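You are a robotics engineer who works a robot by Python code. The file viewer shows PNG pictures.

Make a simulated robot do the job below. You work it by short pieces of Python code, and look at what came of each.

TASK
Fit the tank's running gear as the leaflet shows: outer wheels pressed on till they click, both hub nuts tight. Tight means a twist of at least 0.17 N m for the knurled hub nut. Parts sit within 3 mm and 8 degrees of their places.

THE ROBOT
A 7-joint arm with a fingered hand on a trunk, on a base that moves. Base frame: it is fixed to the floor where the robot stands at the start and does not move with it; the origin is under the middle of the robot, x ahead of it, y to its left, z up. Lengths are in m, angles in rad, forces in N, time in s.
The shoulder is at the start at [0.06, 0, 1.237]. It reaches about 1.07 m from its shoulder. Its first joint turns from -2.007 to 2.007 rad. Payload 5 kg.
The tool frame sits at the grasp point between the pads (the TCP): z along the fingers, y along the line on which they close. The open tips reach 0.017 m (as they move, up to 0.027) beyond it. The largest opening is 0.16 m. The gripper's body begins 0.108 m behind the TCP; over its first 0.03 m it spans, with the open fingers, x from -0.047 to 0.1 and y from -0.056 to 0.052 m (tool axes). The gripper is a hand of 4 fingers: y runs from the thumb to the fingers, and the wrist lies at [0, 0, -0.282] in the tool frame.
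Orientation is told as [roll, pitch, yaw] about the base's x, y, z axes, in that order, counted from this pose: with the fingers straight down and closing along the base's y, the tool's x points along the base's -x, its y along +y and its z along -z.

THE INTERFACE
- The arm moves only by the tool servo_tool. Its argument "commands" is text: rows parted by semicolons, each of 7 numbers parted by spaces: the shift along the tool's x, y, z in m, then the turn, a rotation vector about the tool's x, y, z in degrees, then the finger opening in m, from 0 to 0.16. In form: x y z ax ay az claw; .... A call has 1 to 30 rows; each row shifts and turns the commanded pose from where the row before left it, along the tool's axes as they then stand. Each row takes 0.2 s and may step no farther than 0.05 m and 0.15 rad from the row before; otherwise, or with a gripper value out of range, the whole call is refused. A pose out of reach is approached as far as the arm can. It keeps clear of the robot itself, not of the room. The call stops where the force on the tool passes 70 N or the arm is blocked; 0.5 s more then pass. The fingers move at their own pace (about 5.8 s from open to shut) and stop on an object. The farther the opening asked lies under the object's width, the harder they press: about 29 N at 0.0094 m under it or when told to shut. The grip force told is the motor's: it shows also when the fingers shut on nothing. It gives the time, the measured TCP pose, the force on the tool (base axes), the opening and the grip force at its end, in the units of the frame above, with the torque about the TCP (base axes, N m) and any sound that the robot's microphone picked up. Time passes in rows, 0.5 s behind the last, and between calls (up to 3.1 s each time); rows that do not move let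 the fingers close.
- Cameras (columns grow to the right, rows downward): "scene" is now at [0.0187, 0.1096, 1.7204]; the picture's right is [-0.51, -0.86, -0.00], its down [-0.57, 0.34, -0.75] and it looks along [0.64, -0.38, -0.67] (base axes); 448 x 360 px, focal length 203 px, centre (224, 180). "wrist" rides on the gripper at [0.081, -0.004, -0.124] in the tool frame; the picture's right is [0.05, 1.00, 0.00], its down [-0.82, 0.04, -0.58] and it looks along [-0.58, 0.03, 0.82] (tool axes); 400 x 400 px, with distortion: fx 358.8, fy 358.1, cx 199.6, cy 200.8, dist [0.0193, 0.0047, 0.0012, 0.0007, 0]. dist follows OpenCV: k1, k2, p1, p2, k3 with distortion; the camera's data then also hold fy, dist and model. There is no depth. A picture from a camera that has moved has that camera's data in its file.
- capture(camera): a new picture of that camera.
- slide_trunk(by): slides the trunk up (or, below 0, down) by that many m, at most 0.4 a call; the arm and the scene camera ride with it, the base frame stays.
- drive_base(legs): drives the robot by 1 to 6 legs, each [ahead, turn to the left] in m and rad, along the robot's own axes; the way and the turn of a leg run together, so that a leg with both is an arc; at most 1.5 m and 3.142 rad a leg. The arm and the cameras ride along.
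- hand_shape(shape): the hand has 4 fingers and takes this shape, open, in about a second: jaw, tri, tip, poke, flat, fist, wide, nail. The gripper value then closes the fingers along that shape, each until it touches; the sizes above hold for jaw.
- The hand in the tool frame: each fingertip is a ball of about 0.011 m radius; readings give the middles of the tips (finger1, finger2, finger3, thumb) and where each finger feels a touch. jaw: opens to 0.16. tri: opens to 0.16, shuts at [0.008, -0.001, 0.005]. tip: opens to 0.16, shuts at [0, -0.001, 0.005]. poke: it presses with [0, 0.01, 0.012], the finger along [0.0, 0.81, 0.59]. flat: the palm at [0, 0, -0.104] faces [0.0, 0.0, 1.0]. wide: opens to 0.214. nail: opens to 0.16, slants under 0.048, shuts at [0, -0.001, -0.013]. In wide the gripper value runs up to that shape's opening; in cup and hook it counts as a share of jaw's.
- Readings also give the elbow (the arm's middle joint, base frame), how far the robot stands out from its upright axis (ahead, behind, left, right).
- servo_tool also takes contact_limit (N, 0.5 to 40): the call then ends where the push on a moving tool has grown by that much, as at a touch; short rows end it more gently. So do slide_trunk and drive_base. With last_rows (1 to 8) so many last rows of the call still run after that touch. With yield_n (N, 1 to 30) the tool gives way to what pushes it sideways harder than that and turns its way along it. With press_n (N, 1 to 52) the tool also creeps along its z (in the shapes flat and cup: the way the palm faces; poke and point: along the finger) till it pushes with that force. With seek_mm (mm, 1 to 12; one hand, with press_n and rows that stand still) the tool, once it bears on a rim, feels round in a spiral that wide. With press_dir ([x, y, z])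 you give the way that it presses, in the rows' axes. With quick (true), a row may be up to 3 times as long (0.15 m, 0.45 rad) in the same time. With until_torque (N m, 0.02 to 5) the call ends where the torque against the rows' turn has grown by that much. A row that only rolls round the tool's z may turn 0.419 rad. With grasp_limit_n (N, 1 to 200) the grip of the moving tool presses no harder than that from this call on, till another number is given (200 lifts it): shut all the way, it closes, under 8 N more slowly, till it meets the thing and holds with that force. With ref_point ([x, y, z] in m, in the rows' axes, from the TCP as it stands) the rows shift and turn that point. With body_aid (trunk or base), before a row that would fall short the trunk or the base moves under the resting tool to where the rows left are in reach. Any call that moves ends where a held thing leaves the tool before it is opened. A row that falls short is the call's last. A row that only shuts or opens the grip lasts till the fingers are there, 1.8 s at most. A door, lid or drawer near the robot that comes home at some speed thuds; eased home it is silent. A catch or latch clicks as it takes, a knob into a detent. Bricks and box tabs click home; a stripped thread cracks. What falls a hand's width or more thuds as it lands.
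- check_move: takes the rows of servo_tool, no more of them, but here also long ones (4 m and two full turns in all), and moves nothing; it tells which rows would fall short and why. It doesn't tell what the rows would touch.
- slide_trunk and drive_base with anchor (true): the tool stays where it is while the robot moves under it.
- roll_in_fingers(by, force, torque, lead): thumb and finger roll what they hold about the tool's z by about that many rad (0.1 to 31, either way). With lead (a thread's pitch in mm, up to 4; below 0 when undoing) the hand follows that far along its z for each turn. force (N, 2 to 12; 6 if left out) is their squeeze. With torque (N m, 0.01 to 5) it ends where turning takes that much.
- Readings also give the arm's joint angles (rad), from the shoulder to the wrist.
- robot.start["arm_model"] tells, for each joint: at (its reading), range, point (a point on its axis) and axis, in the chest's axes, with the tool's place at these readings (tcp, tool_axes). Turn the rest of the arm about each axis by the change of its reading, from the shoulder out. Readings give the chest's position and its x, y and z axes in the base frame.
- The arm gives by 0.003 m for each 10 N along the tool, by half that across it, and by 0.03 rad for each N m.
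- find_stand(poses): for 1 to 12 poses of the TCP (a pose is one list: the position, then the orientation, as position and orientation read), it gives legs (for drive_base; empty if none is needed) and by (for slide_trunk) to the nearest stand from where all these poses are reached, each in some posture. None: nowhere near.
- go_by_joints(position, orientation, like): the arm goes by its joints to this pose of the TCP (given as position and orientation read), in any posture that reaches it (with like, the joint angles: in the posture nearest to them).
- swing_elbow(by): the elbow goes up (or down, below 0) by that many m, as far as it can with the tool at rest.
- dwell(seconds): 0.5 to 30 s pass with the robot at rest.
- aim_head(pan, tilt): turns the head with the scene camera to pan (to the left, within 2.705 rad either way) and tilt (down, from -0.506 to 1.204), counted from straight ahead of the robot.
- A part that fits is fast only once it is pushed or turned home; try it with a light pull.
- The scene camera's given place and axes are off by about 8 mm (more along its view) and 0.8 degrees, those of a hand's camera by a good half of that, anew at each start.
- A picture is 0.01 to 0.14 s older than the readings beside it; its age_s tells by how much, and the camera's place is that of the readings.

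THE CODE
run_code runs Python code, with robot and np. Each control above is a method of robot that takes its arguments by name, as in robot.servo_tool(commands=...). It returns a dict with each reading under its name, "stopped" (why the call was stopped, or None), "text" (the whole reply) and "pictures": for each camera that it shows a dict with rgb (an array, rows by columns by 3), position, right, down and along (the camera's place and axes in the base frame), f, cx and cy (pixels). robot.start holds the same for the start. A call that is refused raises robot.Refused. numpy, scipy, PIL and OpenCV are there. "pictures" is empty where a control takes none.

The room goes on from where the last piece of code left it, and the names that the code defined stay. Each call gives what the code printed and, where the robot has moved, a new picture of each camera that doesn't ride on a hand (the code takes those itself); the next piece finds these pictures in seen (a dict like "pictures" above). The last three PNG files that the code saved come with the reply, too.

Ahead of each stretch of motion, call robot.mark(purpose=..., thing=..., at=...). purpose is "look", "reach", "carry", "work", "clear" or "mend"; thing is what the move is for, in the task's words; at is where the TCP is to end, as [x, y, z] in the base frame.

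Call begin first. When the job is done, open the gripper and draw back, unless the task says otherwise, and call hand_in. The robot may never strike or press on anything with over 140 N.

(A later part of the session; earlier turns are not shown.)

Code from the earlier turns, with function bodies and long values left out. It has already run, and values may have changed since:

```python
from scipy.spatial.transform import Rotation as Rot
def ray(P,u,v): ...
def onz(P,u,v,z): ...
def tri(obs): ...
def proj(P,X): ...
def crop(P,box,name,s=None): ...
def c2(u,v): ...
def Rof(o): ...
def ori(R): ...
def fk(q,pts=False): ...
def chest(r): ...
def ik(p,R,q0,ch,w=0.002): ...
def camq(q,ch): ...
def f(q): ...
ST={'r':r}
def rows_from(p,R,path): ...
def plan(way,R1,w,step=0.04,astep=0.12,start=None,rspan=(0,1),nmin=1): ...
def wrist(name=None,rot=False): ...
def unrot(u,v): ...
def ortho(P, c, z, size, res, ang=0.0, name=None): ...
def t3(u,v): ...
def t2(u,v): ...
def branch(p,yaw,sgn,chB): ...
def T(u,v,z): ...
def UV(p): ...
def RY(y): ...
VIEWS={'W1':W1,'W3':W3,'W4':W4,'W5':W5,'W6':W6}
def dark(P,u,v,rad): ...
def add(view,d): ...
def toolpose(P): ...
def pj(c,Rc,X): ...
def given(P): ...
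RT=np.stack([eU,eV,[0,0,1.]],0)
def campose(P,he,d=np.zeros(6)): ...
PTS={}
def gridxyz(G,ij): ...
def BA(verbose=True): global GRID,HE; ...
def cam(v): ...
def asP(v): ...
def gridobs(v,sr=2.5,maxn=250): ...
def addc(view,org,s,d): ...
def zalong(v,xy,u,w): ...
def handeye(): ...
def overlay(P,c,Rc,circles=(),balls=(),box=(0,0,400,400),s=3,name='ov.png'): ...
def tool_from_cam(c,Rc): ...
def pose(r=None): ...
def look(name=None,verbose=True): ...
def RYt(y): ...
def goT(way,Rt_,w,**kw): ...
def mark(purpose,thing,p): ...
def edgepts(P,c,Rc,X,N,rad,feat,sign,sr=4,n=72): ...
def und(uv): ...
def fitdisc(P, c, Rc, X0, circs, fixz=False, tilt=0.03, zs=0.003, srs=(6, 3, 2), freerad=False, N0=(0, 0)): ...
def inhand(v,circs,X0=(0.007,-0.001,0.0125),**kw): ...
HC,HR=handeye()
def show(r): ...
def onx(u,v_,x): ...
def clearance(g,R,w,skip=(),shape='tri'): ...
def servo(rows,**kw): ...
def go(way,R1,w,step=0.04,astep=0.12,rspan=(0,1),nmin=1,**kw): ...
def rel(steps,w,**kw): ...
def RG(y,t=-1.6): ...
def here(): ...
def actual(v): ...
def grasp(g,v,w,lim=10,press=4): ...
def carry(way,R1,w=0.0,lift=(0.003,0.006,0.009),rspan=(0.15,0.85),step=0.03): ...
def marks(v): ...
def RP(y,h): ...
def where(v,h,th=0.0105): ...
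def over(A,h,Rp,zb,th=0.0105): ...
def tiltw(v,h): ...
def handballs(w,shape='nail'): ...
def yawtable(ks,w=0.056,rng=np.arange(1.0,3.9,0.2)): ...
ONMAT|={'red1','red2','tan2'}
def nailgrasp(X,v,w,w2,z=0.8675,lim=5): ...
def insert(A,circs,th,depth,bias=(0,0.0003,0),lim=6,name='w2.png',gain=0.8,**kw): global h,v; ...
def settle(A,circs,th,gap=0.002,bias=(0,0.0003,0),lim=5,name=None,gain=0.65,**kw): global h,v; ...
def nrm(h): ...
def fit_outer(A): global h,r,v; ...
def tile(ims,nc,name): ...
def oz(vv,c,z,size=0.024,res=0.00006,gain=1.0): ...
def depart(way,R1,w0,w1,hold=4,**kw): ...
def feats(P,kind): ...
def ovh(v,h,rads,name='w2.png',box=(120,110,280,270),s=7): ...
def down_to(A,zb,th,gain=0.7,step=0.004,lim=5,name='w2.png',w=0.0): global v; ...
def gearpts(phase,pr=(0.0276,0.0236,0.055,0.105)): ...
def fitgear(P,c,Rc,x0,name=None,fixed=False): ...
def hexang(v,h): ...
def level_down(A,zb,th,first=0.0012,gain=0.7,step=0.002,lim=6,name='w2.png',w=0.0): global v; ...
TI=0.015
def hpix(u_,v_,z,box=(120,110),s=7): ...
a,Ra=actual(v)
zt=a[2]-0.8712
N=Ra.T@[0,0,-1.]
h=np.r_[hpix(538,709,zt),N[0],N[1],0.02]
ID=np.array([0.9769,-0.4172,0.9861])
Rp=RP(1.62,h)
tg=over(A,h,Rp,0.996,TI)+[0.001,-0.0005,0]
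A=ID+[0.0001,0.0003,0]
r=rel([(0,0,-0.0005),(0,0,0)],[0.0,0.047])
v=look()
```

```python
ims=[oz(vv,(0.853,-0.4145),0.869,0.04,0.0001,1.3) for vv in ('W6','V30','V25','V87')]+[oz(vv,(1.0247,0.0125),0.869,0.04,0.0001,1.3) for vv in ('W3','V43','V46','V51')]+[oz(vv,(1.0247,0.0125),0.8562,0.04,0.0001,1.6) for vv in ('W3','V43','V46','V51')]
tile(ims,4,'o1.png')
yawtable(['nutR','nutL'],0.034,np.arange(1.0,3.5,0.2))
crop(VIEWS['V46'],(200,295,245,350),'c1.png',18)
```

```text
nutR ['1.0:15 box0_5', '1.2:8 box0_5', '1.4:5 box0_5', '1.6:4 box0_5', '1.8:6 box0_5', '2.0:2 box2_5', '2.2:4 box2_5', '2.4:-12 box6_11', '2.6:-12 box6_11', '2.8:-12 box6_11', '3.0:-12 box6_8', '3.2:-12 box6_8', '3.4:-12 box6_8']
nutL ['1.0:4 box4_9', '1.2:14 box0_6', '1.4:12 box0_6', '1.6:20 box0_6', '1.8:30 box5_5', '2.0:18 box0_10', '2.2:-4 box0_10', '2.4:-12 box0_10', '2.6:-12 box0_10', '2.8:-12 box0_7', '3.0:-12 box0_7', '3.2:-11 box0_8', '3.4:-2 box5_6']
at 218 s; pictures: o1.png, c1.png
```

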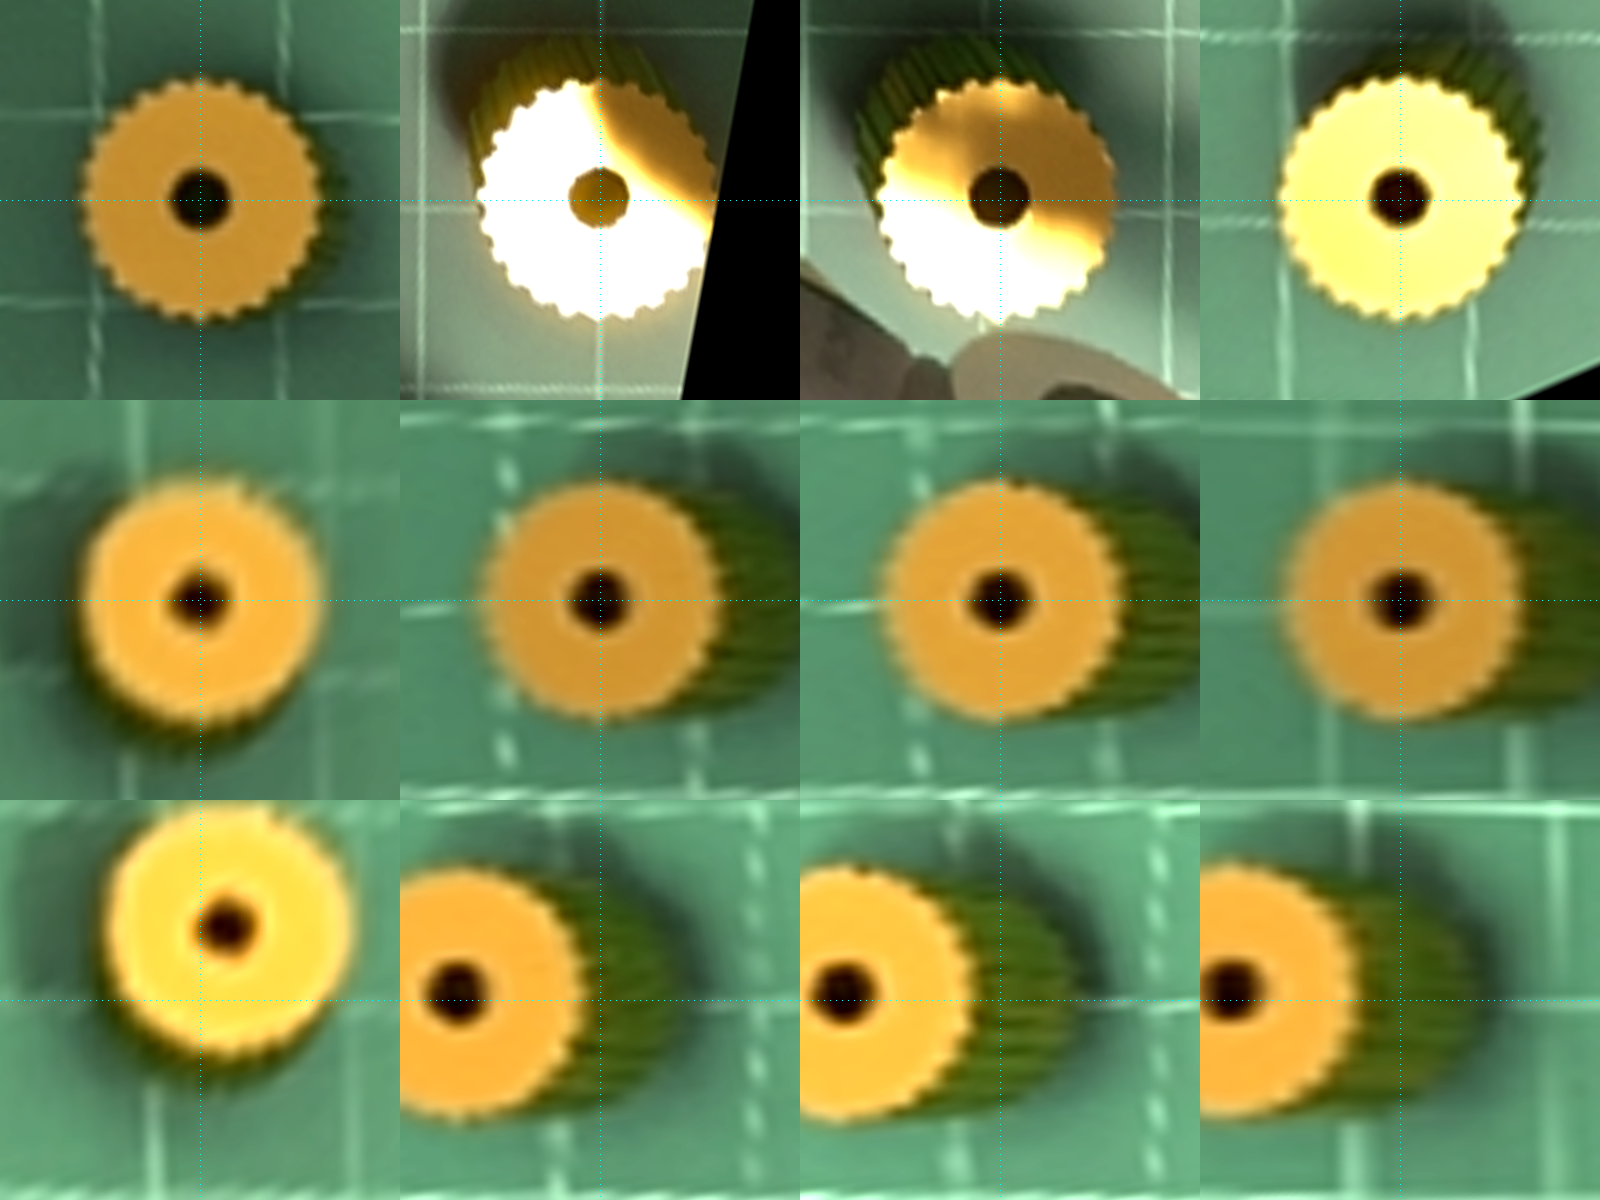

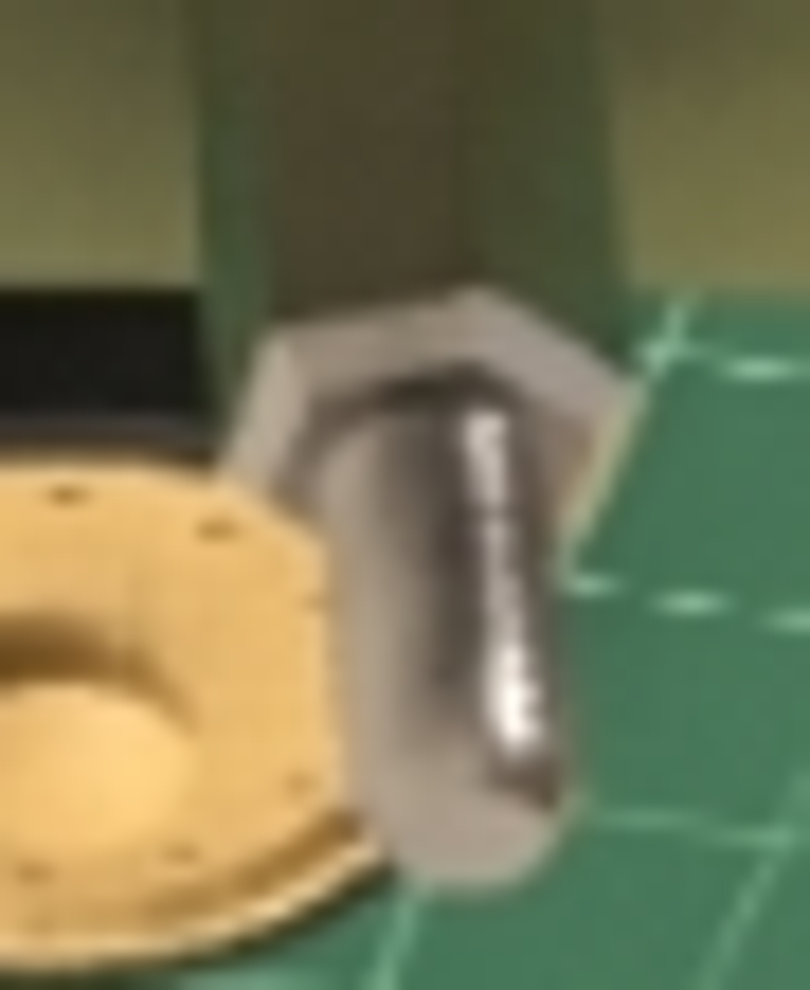

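```python
NUT=[(0.0119,0,'r',-1),(0.003,0,'r',1)];TN=0.013
Rg=RG(1.1,0);g=PTS['nutR']-Rg@np.array([0,-0.001,0]);g[2]=0.863
mark('reach','hub nut',g)
r=depart([here()+[0,0,0.04],(0.95,-0.416,1.022),(0.875,-0.415,1.0),g+[0,0,0.075],g+[0.0005,0.0,0.022]],Rg,0.047,0.034,hold=5,step=0.03,rspan=(0.15,0.6))
v=look('w1.png')
X,n_,e=fitdisc(VIEWS[v],*cam(v),PTS['nutR'],NUT,fixz=True,freerad=True);print(X,n_,e)
if not r['stopped'] and np.linalg.norm(X[:2]-PTS['nutR'][:2])<0.002:
    NUT=[(X[5],0,'r',-1),(X[6],0,'r',1)]
    ok=nailgrasp(X,v,0.034,0.030,z=0.863)
    v=look();h=inhand(v,NUT,(0,-0.001,-0.010),tilt=0.1);ovh(v,h,[(0.012,0),(0.003,0)],box=(145,145,255,245),s=10)
```

```text
err [-0.4 -2.   0.3] [0. 1. 2.]
tcp [ 0.8522 -0.416   0.8853] clock: 221.1 | force: [-0.1, -0.3, 0.0] | ft_torque: [0.04, 0.0, 0.01] | width: 0.0332 | grip_force: 0.2 | fingertips: [[0.0295, 0.1238, -0.0143], [-0.0002, 0.0273, -0.0122], [-0.0306, 0.1252, -0.015], [-0.0006, -0.0282, -0.0142]] | joint angles: [-0.206, 1.112, -0.817, 1.539, 0.661, 1.086, 2.283]
V91 tcp [ 0.8511 -0.4151  0.8852] ori [ 0.0013 -0.0004  1.1039] grid 135 [-0.3  1.3  0.5 -1.3  0.   0.5]
[ 0.8532 -0.4145  0.869  -0.0026  0.0014  0.0117  0.003 ] [72, 72] 0.04122316165539909
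   err [-0.4 -0.2 -0.1] [ 2. -0.  2.]
tcp [ 0.8536 -0.4131  0.8627] clock: 222.5 | force: [0.2, -0.3, -0.8] | ft_torque: [0.0, 0.01, 0.02] | width: 0.0333 | grip_force: 0.0 | fingertips: [[0.0295, 0.1238, -0.0143], [-0.0002, 0.0273, -0.0122], [-0.0306, 0.1252, -0.015], [-0.0006, -0.0282, -0.0142]] | joint angles: [-0.199, 1.148, -0.796, 1.529, 0.698, 1.054, 2.286]
   err [-1.3 -0.   0. ] [-0. -0.  1.]
tcp [ 0.8526 -0.413   0.8594] clock: 223.6 | force: [-1.2, 0.5, 3.3] | mean force: [-0.15, 0.4, 2.31] | ft_torque: [-0.01, -0.03, 0.04] | width: 0.03 | grip_force: 0.0 | fingertips: [[0.0296, 0.1243, -0.0144], [-0.0002, 0.025, -0.0119], [-0.0306, 0.1252, -0.015], [-0.0001, -0.0262, -0.0138]] | touch: [-, [0.0004, 0.0193, -0.0011], -, [0.0003, -0.0271, -0.0024]] | joint angles: [-0.197, 1.155, -0.792, 1.525, 0.705, 1.047, 2.286]
   err [-1.5  0.2  0. ] [4. 9. 0.]
tcp [ 0.8522 -0.4128  0.8588] clock: 225.1 | force: [-3.1, 4.5, 4.1] | mean force: [-1.7, 2.02, 2.74] | ft_torque: [0.29, 0.27, -0.12] | width: 0.0204 | grip_force: 4.6 | fingertips: [[0.0306, 0.1132, -0.0061], [0.0006, 0.0196, -0.0124], [-0.0299, 0.1174, -0.0087], [0.0002, -0.0225, -0.0142]] | touch: [[0.0268, 0.1066, -0.0011], [0.0004, 0.0109, -0.0117], [-0.0296, 0.118, 0.0005], [0.0018, -0.0145, -0.0124]] | joint angles: [-0.192, 1.159, -0.792, 1.518, 0.691, 1.066, 2.288]
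V92 tcp [ 0.8504 -0.4119  0.8585] ori [ 0.012  -0.0016  1.1025] grid 91 [-0.2  1.2 -0.2 -0.1 -0.5  2.8]
in hand [ 0.0004 -0.0011 -0.009  -0.021  -0.0395  0.0117  0.0031] [60, 72] 0.046
at 225 s; pictures: scene, w1.png, w2.png
```

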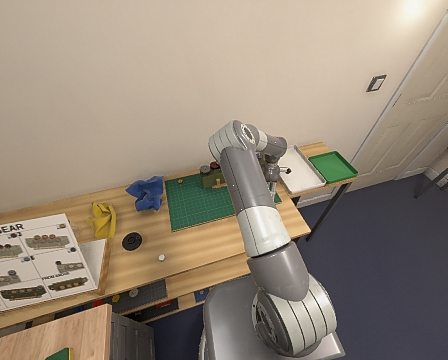

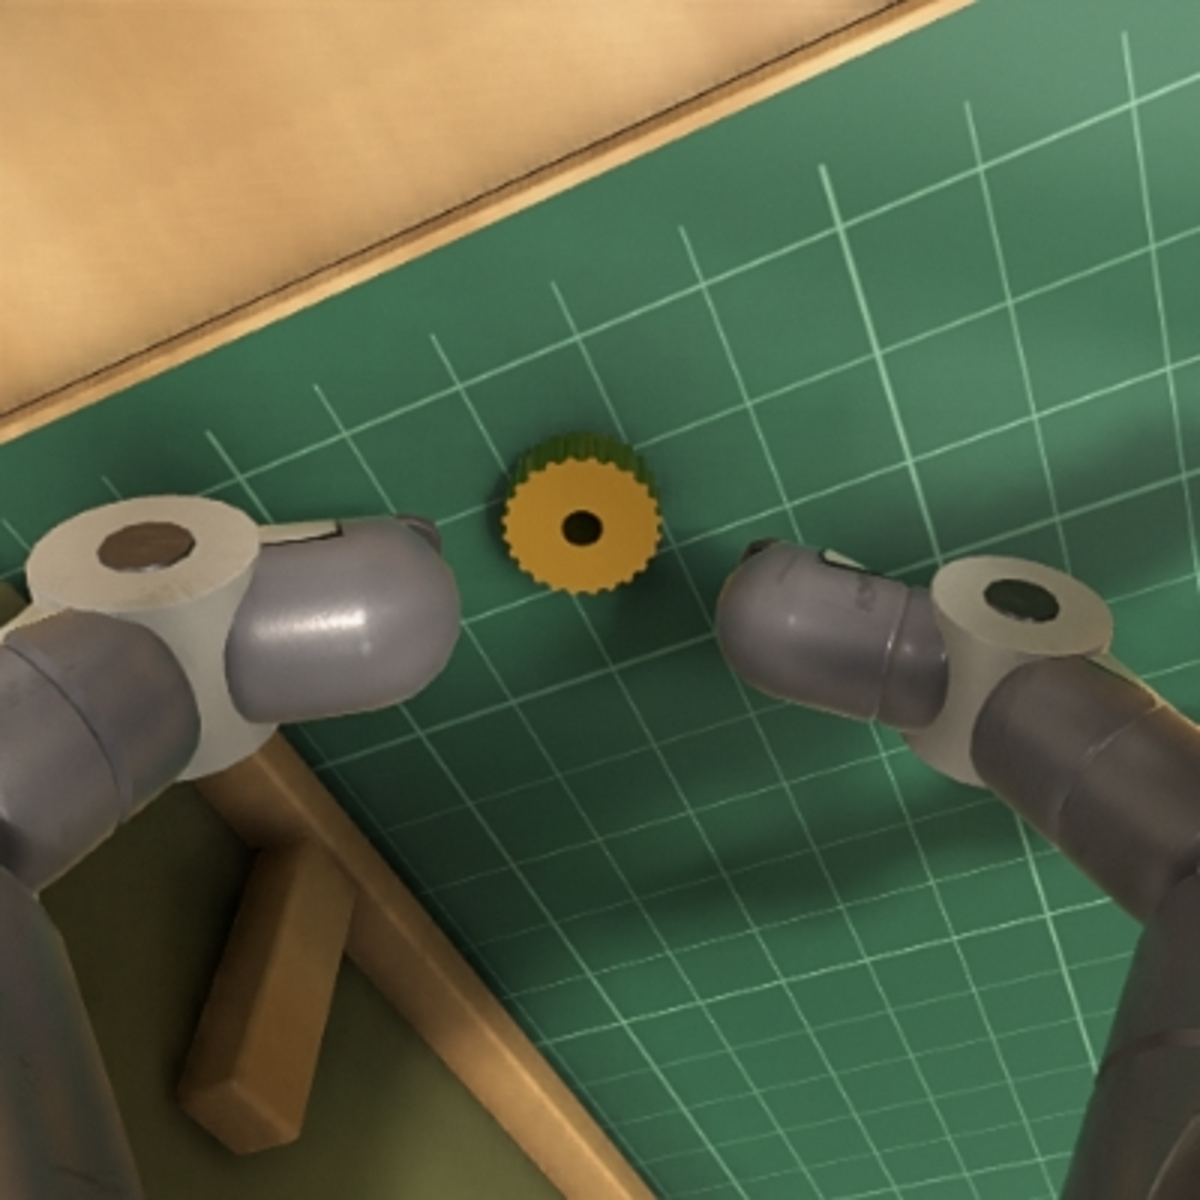

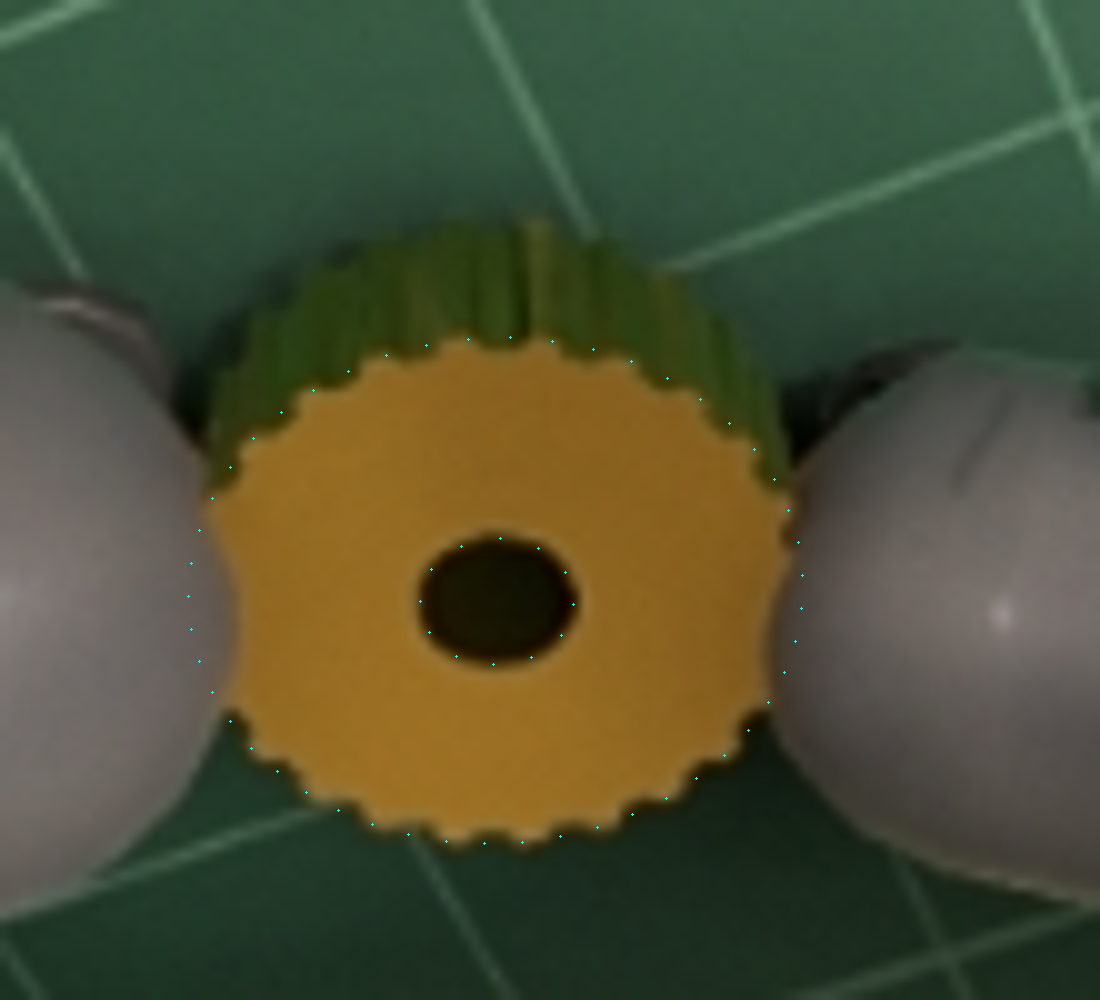

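```python
ONMAT.discard('nutR')
a,Ra=actual(v);zN=a[2]-0.869;NN=Ra.T@[0,0,-1.]
def nuthand(v,z=None,N=None):
    z=zN if z is None else z;N=NN if N is None else N
    x,n_,e=fitdisc(VIEWS[v],HC,HR,np.r_[h[:2],z],NUT[1:],fixz=True,freerad=True,tilt=1e-4)
    y=fitdisc(VIEWS[v],HC,HR,x[:3],NUT,tilt=0.2,srs=(3,2))[0];print('nut',x[:3],'free fit',y[:5])
    return np.r_[x[:3],N[0],N[1],0.012]
h=nuthand(v);A=ID+[0.0001,0.0003,0]
Rp=RP(3.1,h);tg=over(A,h,Rp,0.995,TN)+[0.0005,0,0]
mark('carry','hub nut',over(A,h,Rp,0.985,TN))
r=carry([here()+[0.003,0,0.085],(0.882,-0.415,1.018),(0.945,-0.417,1.028),tg+[0,0,0.014],tg],Rp,lift=(0.004,0.008,0.012,0.02,0.025),step=0.035,rspan=(0.15,1.0)) if False else None
p0=here()
r=carry([p0+[0.004,0,0.12],(0.89,-0.415,1.022),(0.945,-0.417,1.028),tg+[0,0,0.014],tg],Rp,lift=(0.004,0.008,0.012,0.018,0.02,0.018),step=0.035,rspan=(0.08,1.0))
v=look('w1.png');h=nuthand(v);print('offset',(where(v,h,TN)-A)*1000,tiltw(v,h));ovh(v,h,[(0.012,0),(0.003,0),(0.012,0.009)],box=(135,115,265,245),s=8)
```

```text
nut [ 0.0015 -0.0011 -0.0105] free fit [ 0.0001 -0.0011 -0.0086 -0.0258 -0.041 ]
   err [-0.1 -0.4 -2.2] [-2.  0. -4.]
tcp [ 0.9758 -0.4184  0.9953] clock: 231.4 | force: [-0.5, 0.0, -0.8] | ft_torque: [0.06, 0.02, 0.0] | width: 0.0203 | grip_force: 4.8 | fingertips: [[0.0301, 0.101, 0.0019], [0.0006, 0.0196, -0.0124], [-0.0298, 0.1071, -0.001], [0.0002, -0.0225, -0.0142]] | touch: [-, [0.0, 0.0107, -0.0121], -, [0.0014, -0.0131, -0.0131]] | joint angles: [0.065, 1.061, -0.424, 0.972, -0.009, 1.386, 0.691]
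V93 tcp [ 0.9747 -0.418   0.9955] ori [ 0.0153 -0.0031  3.0964] grid 46 [0.3 0.3 0.2 0.8 0.2 0.2]
nut [ 0.0015 -0.001  -0.0105] free fit [ 0.0005 -0.001  -0.0091 -0.0243 -0.0433]
offset [-0.7154  0.0044  6.9011] [0.098  0.1898]
at 231 s; pictures: scene, w1.png, w2.png
```

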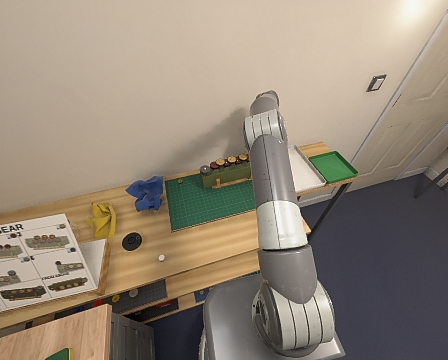

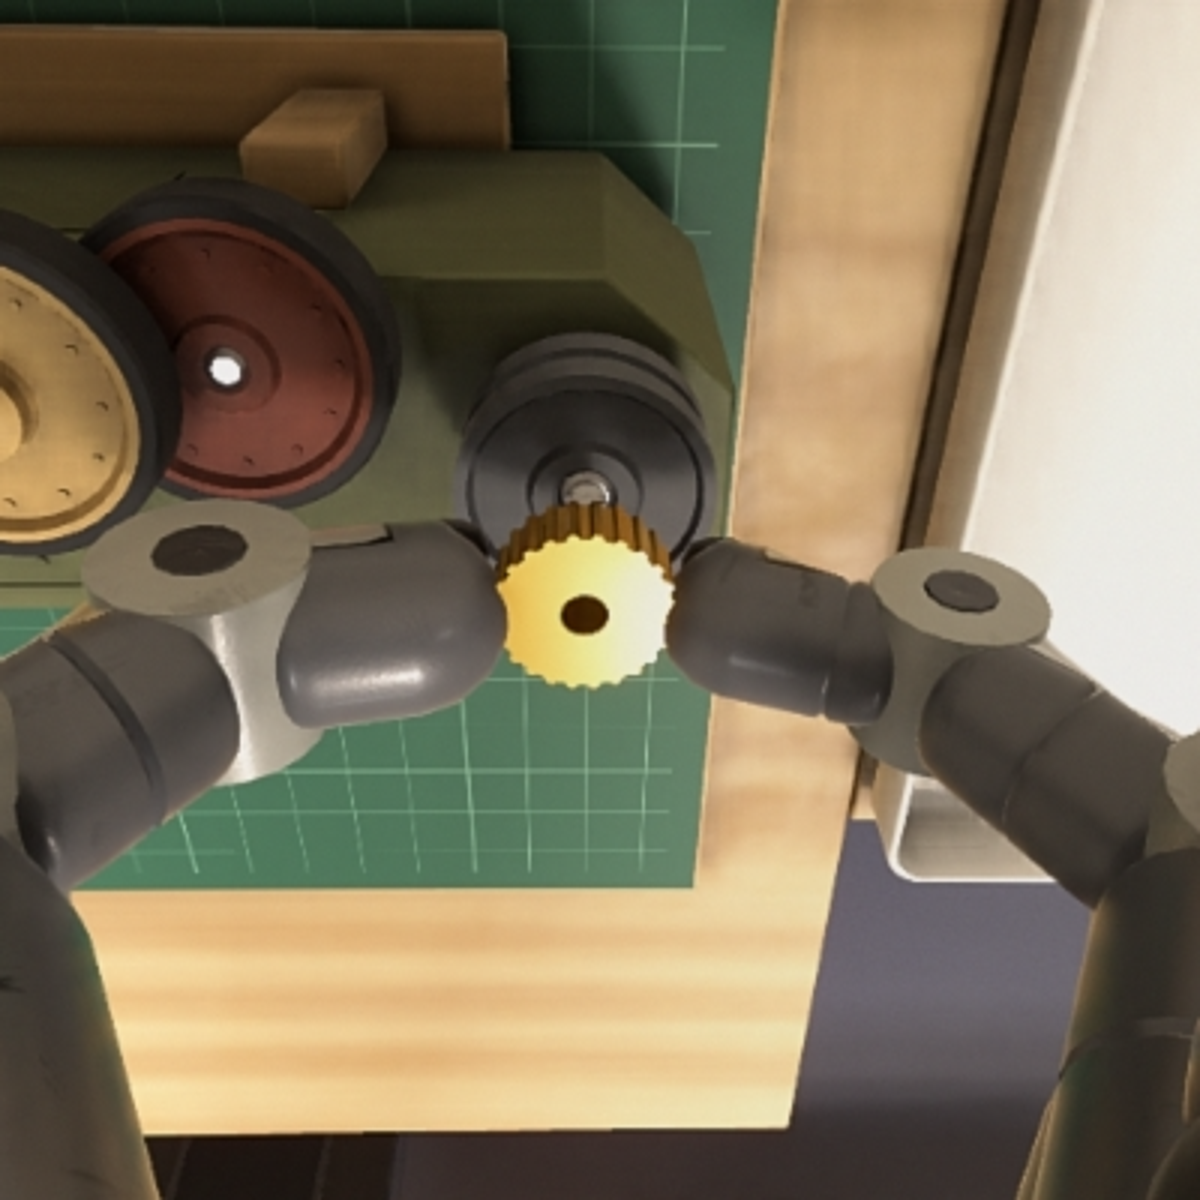

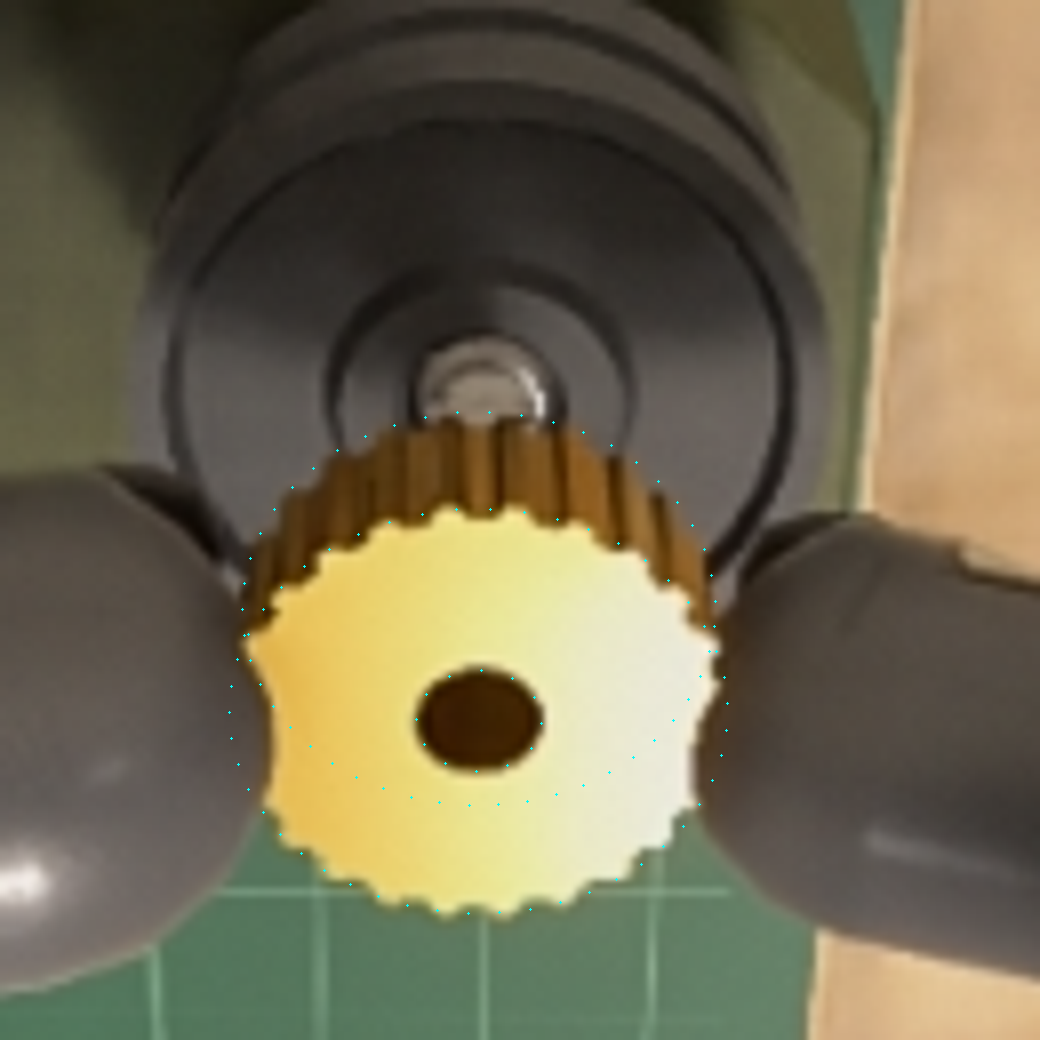

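```python
S_=onz(asP(v),135+486.5/8-.5,115+392.5/8-.5,0.975);print(S_,onz(asP(v),*t3(226,371),0.9657))
r=down_to(A,0.9875,TN,gain=0.8,step=0.003,name=None)
r=down_to(A,0.981,TN,gain=0.7,step=0.0012,lim=3,name='w1.png')
h=nuthand(v);ovh(v,h,[(0.012,0),(0.003,0),(0.012,0.009)],box=(135,115,265,245),s=8)
```

```text
[ 0.9771 -0.4174  0.975 ] [ 0.9925 -0.3635  0.9657]
   err [-0.2  0.9 -2. ] [-2.  0. -3.]
tcp [ 0.9763 -0.4172  0.9897] clock: 232.5 | force: [-0.2, -0.4, -1.0] | ft_torque: [-0.01, 0.01, -0.01] | width: 0.0194 | grip_force: 4.8 | fingertips: [[0.03, 0.0996, 0.0027], [0.0003, 0.0192, -0.012], [-0.0303, 0.1111, -0.0035], [-0.0005, -0.0236, -0.0136]] | touch: [-, [0.0001, 0.0112, -0.0121], -, [0.0016, -0.0127, -0.013]] | joint angles: [0.065, 1.068, -0.422, 0.972, -0.003, 1.377, 0.695]
V94 tcp [ 0.9755 -0.4172  0.9903] ori [ 0.0145 -0.001   3.0966] grid 58 [-0.1  0.1  0.3  1.   1.2  0.8]
offset [0.1047 0.8013 1.6695] bottom 0.987769515392441 [-0.0264  0.1466]
   err [ 0.4  0.3 -0.4] [-2. -2. -3.]
tcp [ 0.9768 -0.4183  0.9842] clock: 234.2 | force: [0.7, -0.6, 0.3] | ft_torque: [0.02, 0.01, -0.02] | width: 0.0192 | grip_force: 4.4 | fingertips: [[0.03, 0.0996, 0.0027], [0.0003, 0.0192, -0.012], [-0.0303, 0.1111, -0.0035], [-0.0005, -0.0236, -0.0136]] | touch: [-, [0.001, 0.0117, -0.0122], -, [0.0023, -0.0135, -0.0136]] | joint angles: [0.068, 1.075, -0.419, 0.976, 0.002, 1.365, 0.696]
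V95 tcp [ 0.9748 -0.4192  0.984 ] ori [ 0.0133 -0.0005  3.0956] grid 53 [0.4 0.6 0.2 1.1 0.1 0.4]
offset [-0.6511 -1.1881 -4.6091] bottom 0.9814909183114621 [-0.0555  0.0817]
nut [ 0.002  -0.0015 -0.0105] free fit [ 0.0009 -0.0014 -0.0089 -0.0115 -0.0283]
at 234 s; pictures: scene, w1.png, w2.png
```

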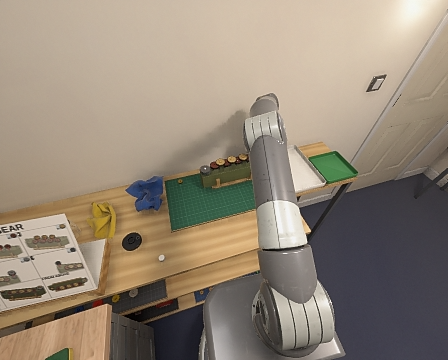

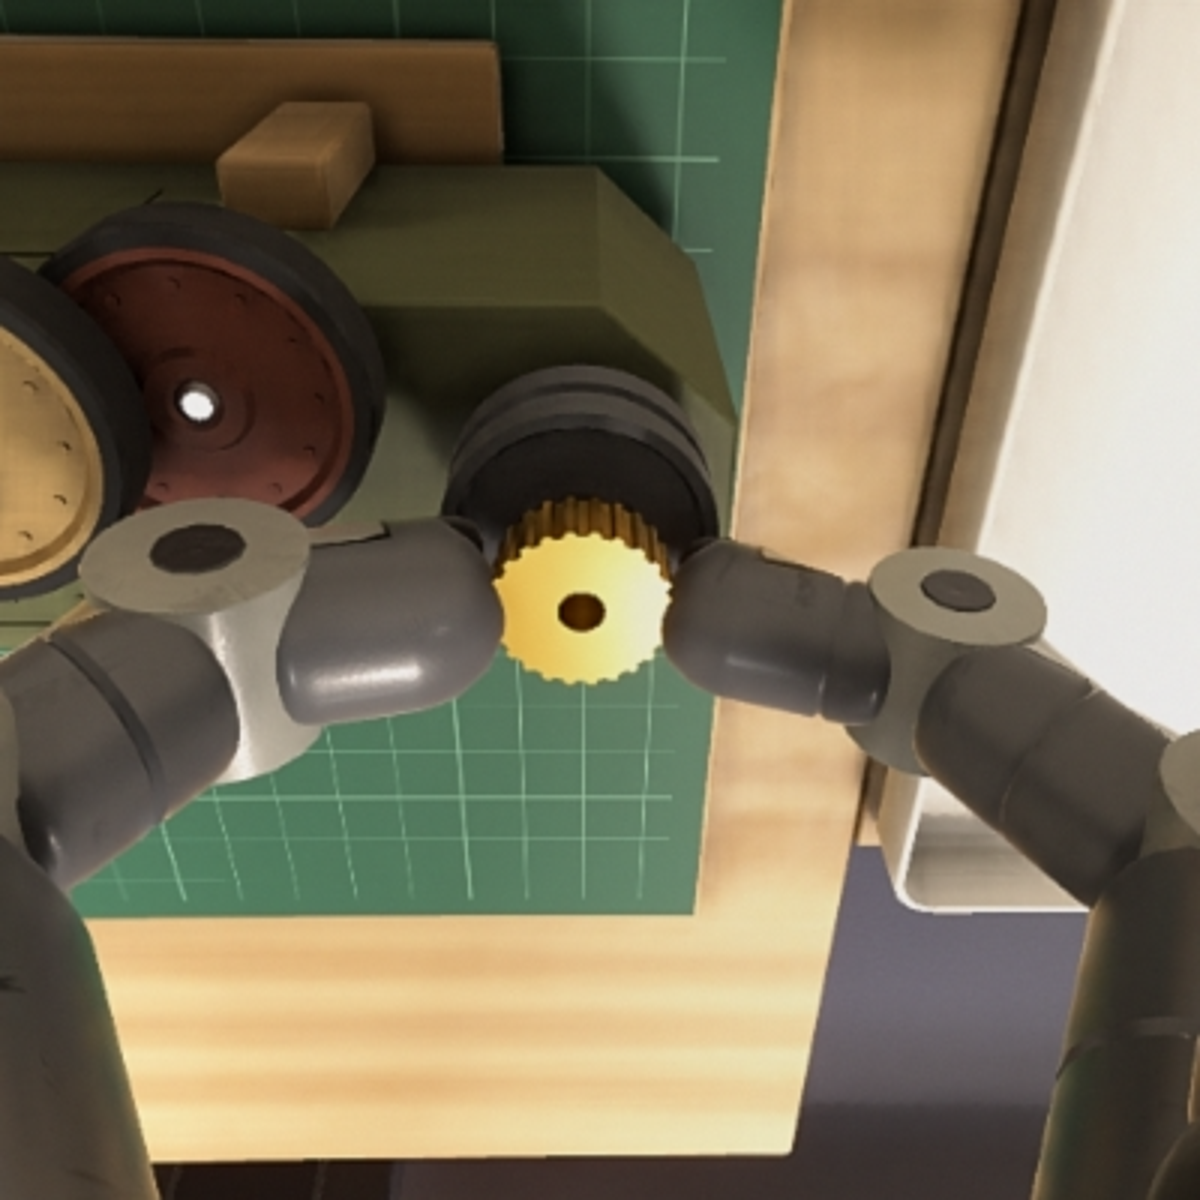

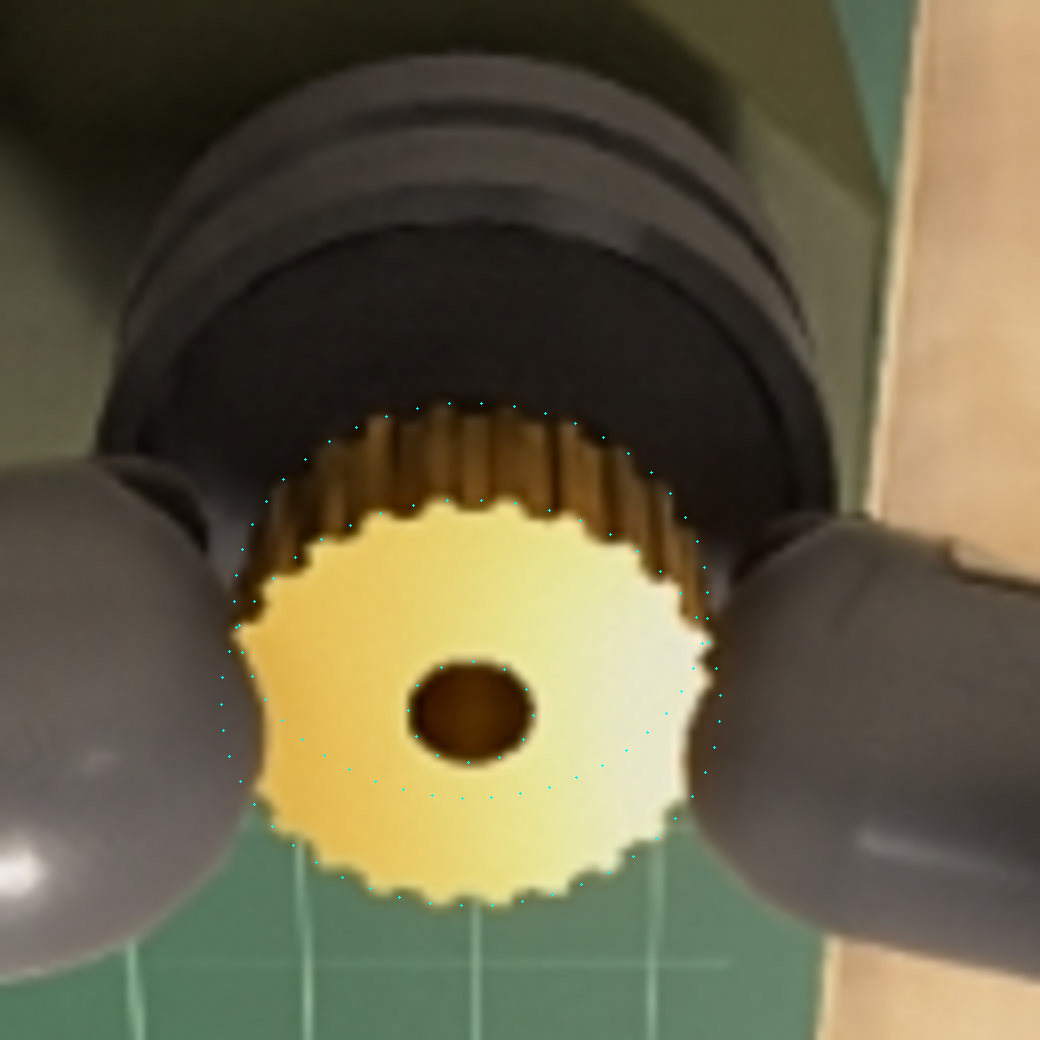

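```python
def wristturn(A,ang,n,w=0.0,dz=0.0,shift=(0,0,0),still=0,**kw):
    a,Ra=actual(v);p,R=ST['cmd'];c=p+RT.T@(np.r_[A[:2],a[2]]-a);path=[]
    for i in range(1,n+1):
        Q=Rot.from_euler('z',-ang*i/n).as_matrix();path.append((c+Q@(p-c)+[0,0,dz*i/n]+RT.T@np.array(shift,float),Q@R,w))
    path=[(p+RT.T@np.array(shift,float),R,w)]*still+path
    r=servo(rows_from(p,R,path),**kw);show(r);return r
mark('work','hub nut',here()-[0,0,0.005])
r=wristturn(ID,1.12,8,shift=(0.0002,0.0004,0),still=3,press_n=3)
v=look('w1.png');h=nuthand(v);print('offset',(where(v,h,TN)-ID)*1000,where(v,h,TN));ovh(v,h,[(0.012,0),(0.003,0),(0.012,0.009)],box=(135,115,265,245),s=8)
```

```text
err [0.4 1.3 0. ] [ 1. -5. -5.]
tcp [ 0.9764 -0.4137  0.9821] clock: 236.8 | force: [0.8, -0.5, 3.1] | ft_torque: [0.0, -0.02, 0.05] | width: 0.0197 | grip_force: 4.8 | fingertips: [[0.03, 0.0996, 0.0027], [0.0003, 0.0192, -0.012], [-0.0302, 0.1094, -0.0028], [-0.0001, -0.0229, -0.0145]] | touch: [-, [0.0014, 0.0114, -0.0118], -, [0.0035, -0.0122, -0.0136]] | joint angles: [-0.03, 1.134, -0.654, 0.967, 0.209, 1.44, 1.7]
V96 tcp [ 0.9746 -0.4146  0.9819] ori [0.0078 0.0005 1.974 ] grid 217 [ 0.6 -0.1 -0.4 -1.4 -2.8  2.2]
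nut [ 0.0024 -0.0007 -0.0105] free fit [ 0.003  -0.0007 -0.0114 -0.0108 -0.0333]
offset [-0.5951  0.7389 -6.6574] [ 0.9763 -0.4165  0.9794]
at 237 s; pictures: scene, w1.png, w2.png
```

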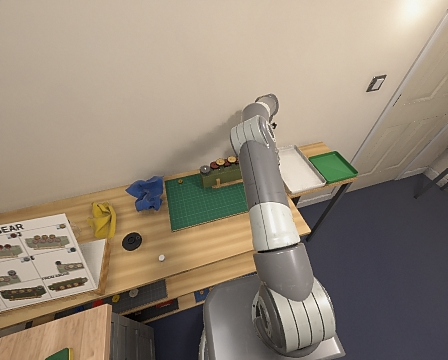

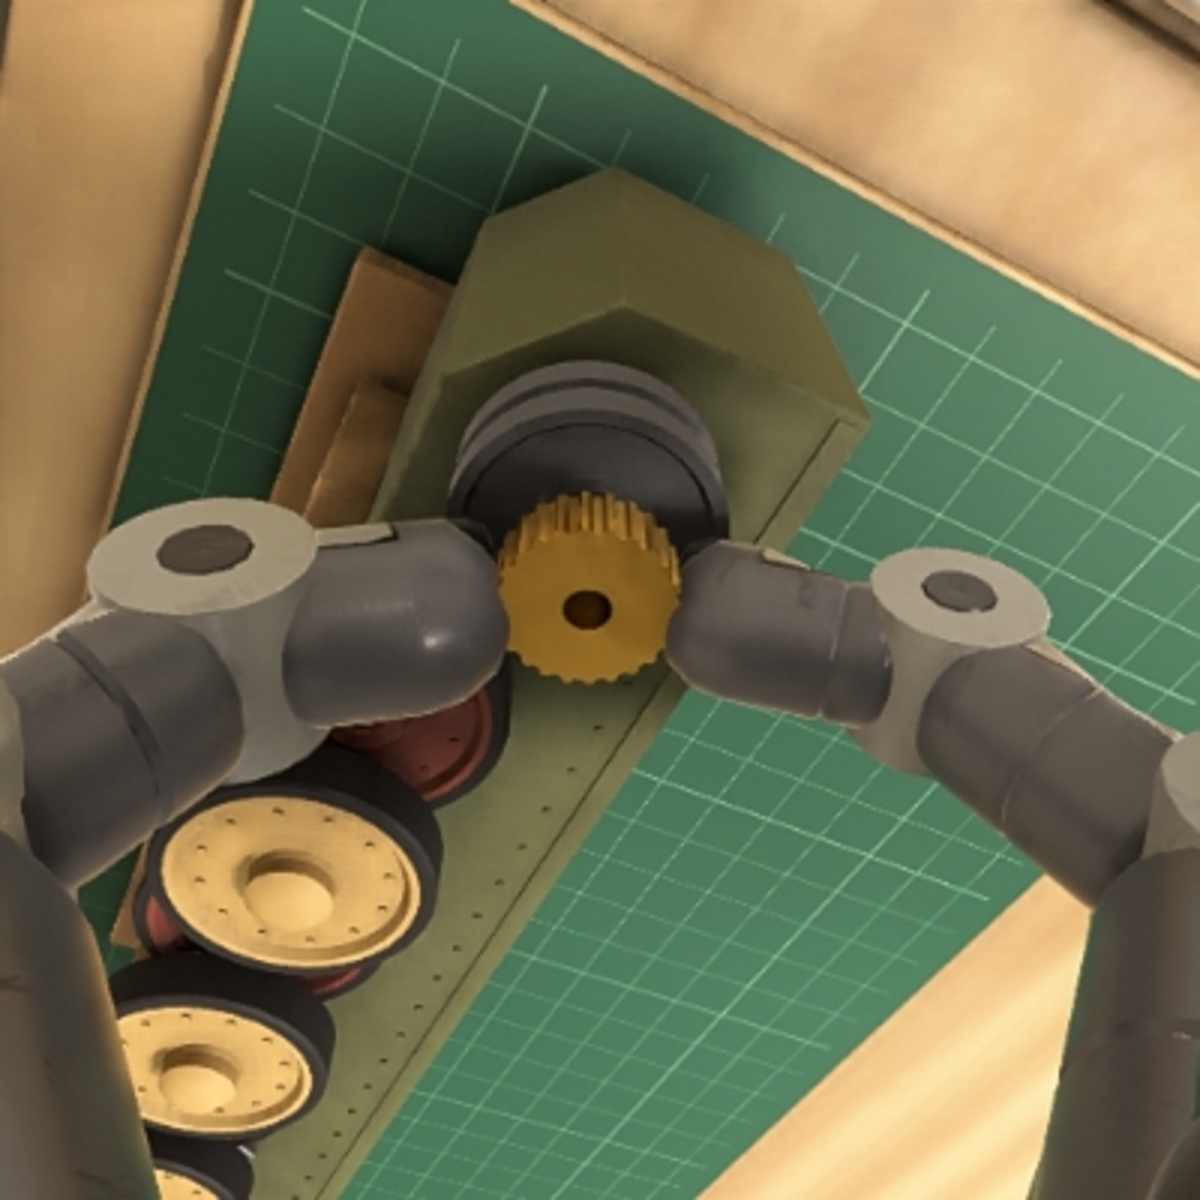

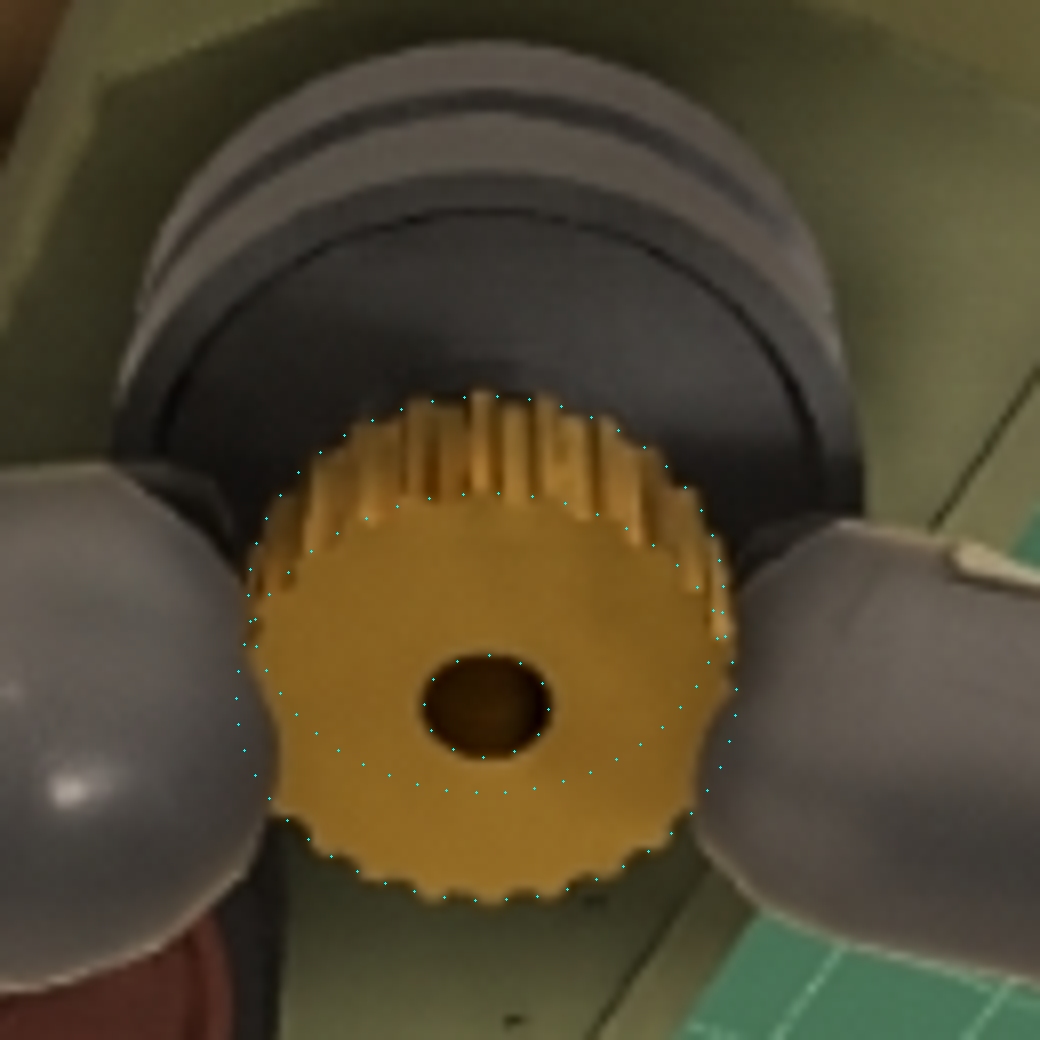

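```python
def nuttop(v,A,z0):
    c,Rc=cam(v);x=fitdisc(VIEWS[v],c,Rc,np.r_[A[:2],z0],NUT[1:],fixz=True,freerad=True,tilt=1e-4,srs=(6,6,3,2))[0]
    p=zalong(v,A[:2],*pj(c,Rc,x[:3])[0]);a,Ra=actual(v);print('nut top',p,'in tool',Ra.T@(p-a));return p
NT=nuttop(v,ID,0.993);a,Ra=actual(v)
o=NT-Ra@np.array([0.0003,-0.001,-0.0105])-a;print(o)
r=rel([(0,0,0.0008),(o[0]*.9,o[1]*.9,o[2])],0.028)
v=look();NT=nuttop(v,ID,NT[2])
r=robot.roll_in_fingers(by=9.4,force=6,torque=0.1,lead=1.0);show(r);ST['cmd']=pose()
v=look('w1.png');NT=nuttop(v,ID,NT[2]-0.001)
```

```text
nut top [ 0.9767 -0.4173  0.9938] in tool [ 0.0033 -0.0008 -0.0119]
[ 0.001  -0.0029  0.0014]
   err [ 0.5  1.1 -0.5] [-1. -4. -2.]
tcp [ 0.9774 -0.4164  0.9838] clock: 238.2 | force: [0.2, -0.2, -0.5] | ft_torque: [-0.03, 0.03, -0.02] | width: 0.0279 | grip_force: 0.1 | fingertips: [[0.0299, 0.1229, -0.0135], [-0.0004, 0.0235, -0.0119], [-0.0303, 0.1176, -0.0088], [0.0007, -0.0269, -0.014]] | joint angles: [-0.023, 1.138, -0.653, 0.953, 0.204, 1.45, 1.691]
V97 tcp [ 0.976  -0.4176  0.9833] ori [ 0.0101 -0.0005  1.9779] grid 219 [-0.5  0.2  0.2 -0.1 -0.6  0.2]
nut top [ 0.9769 -0.4172  0.9933] in tool [-0.     -0.001  -0.0101]
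tcp [ 0.9779 -0.4181  0.9811] clock: 272.1 | force: [-0.3, 0.4, 0.2] | mean force: [-0.04, 0.03, -0.22] | ft_torque: [-0.02, 0.0, -0.02] | width: 0.0294 | grip_force: 0.0 | fingertips: [[0.0302, 0.1238, -0.0145], [-0.0013, 0.0248, -0.0124], [-0.0304, 0.1238, -0.0146], [-0.0003, -0.0283, -0.0142]] | joint angles: [0.002, 1.138, -0.602, 0.932, 0.147, 1.452, 1.695] | fingers rolled: 9.407 | strokes: 4
V98 tcp [ 0.9757 -0.4184  0.9812] ori [ 0.02   -0.003   2.0009] grid 218 [ 0.1  1.3  0.1  0.5 -1.   0.6]
nut top [ 0.9767 -0.4173  0.9921] in tool [-0.0006 -0.0011 -0.0109]
at 272 s; pictures: scene, w1.png
```

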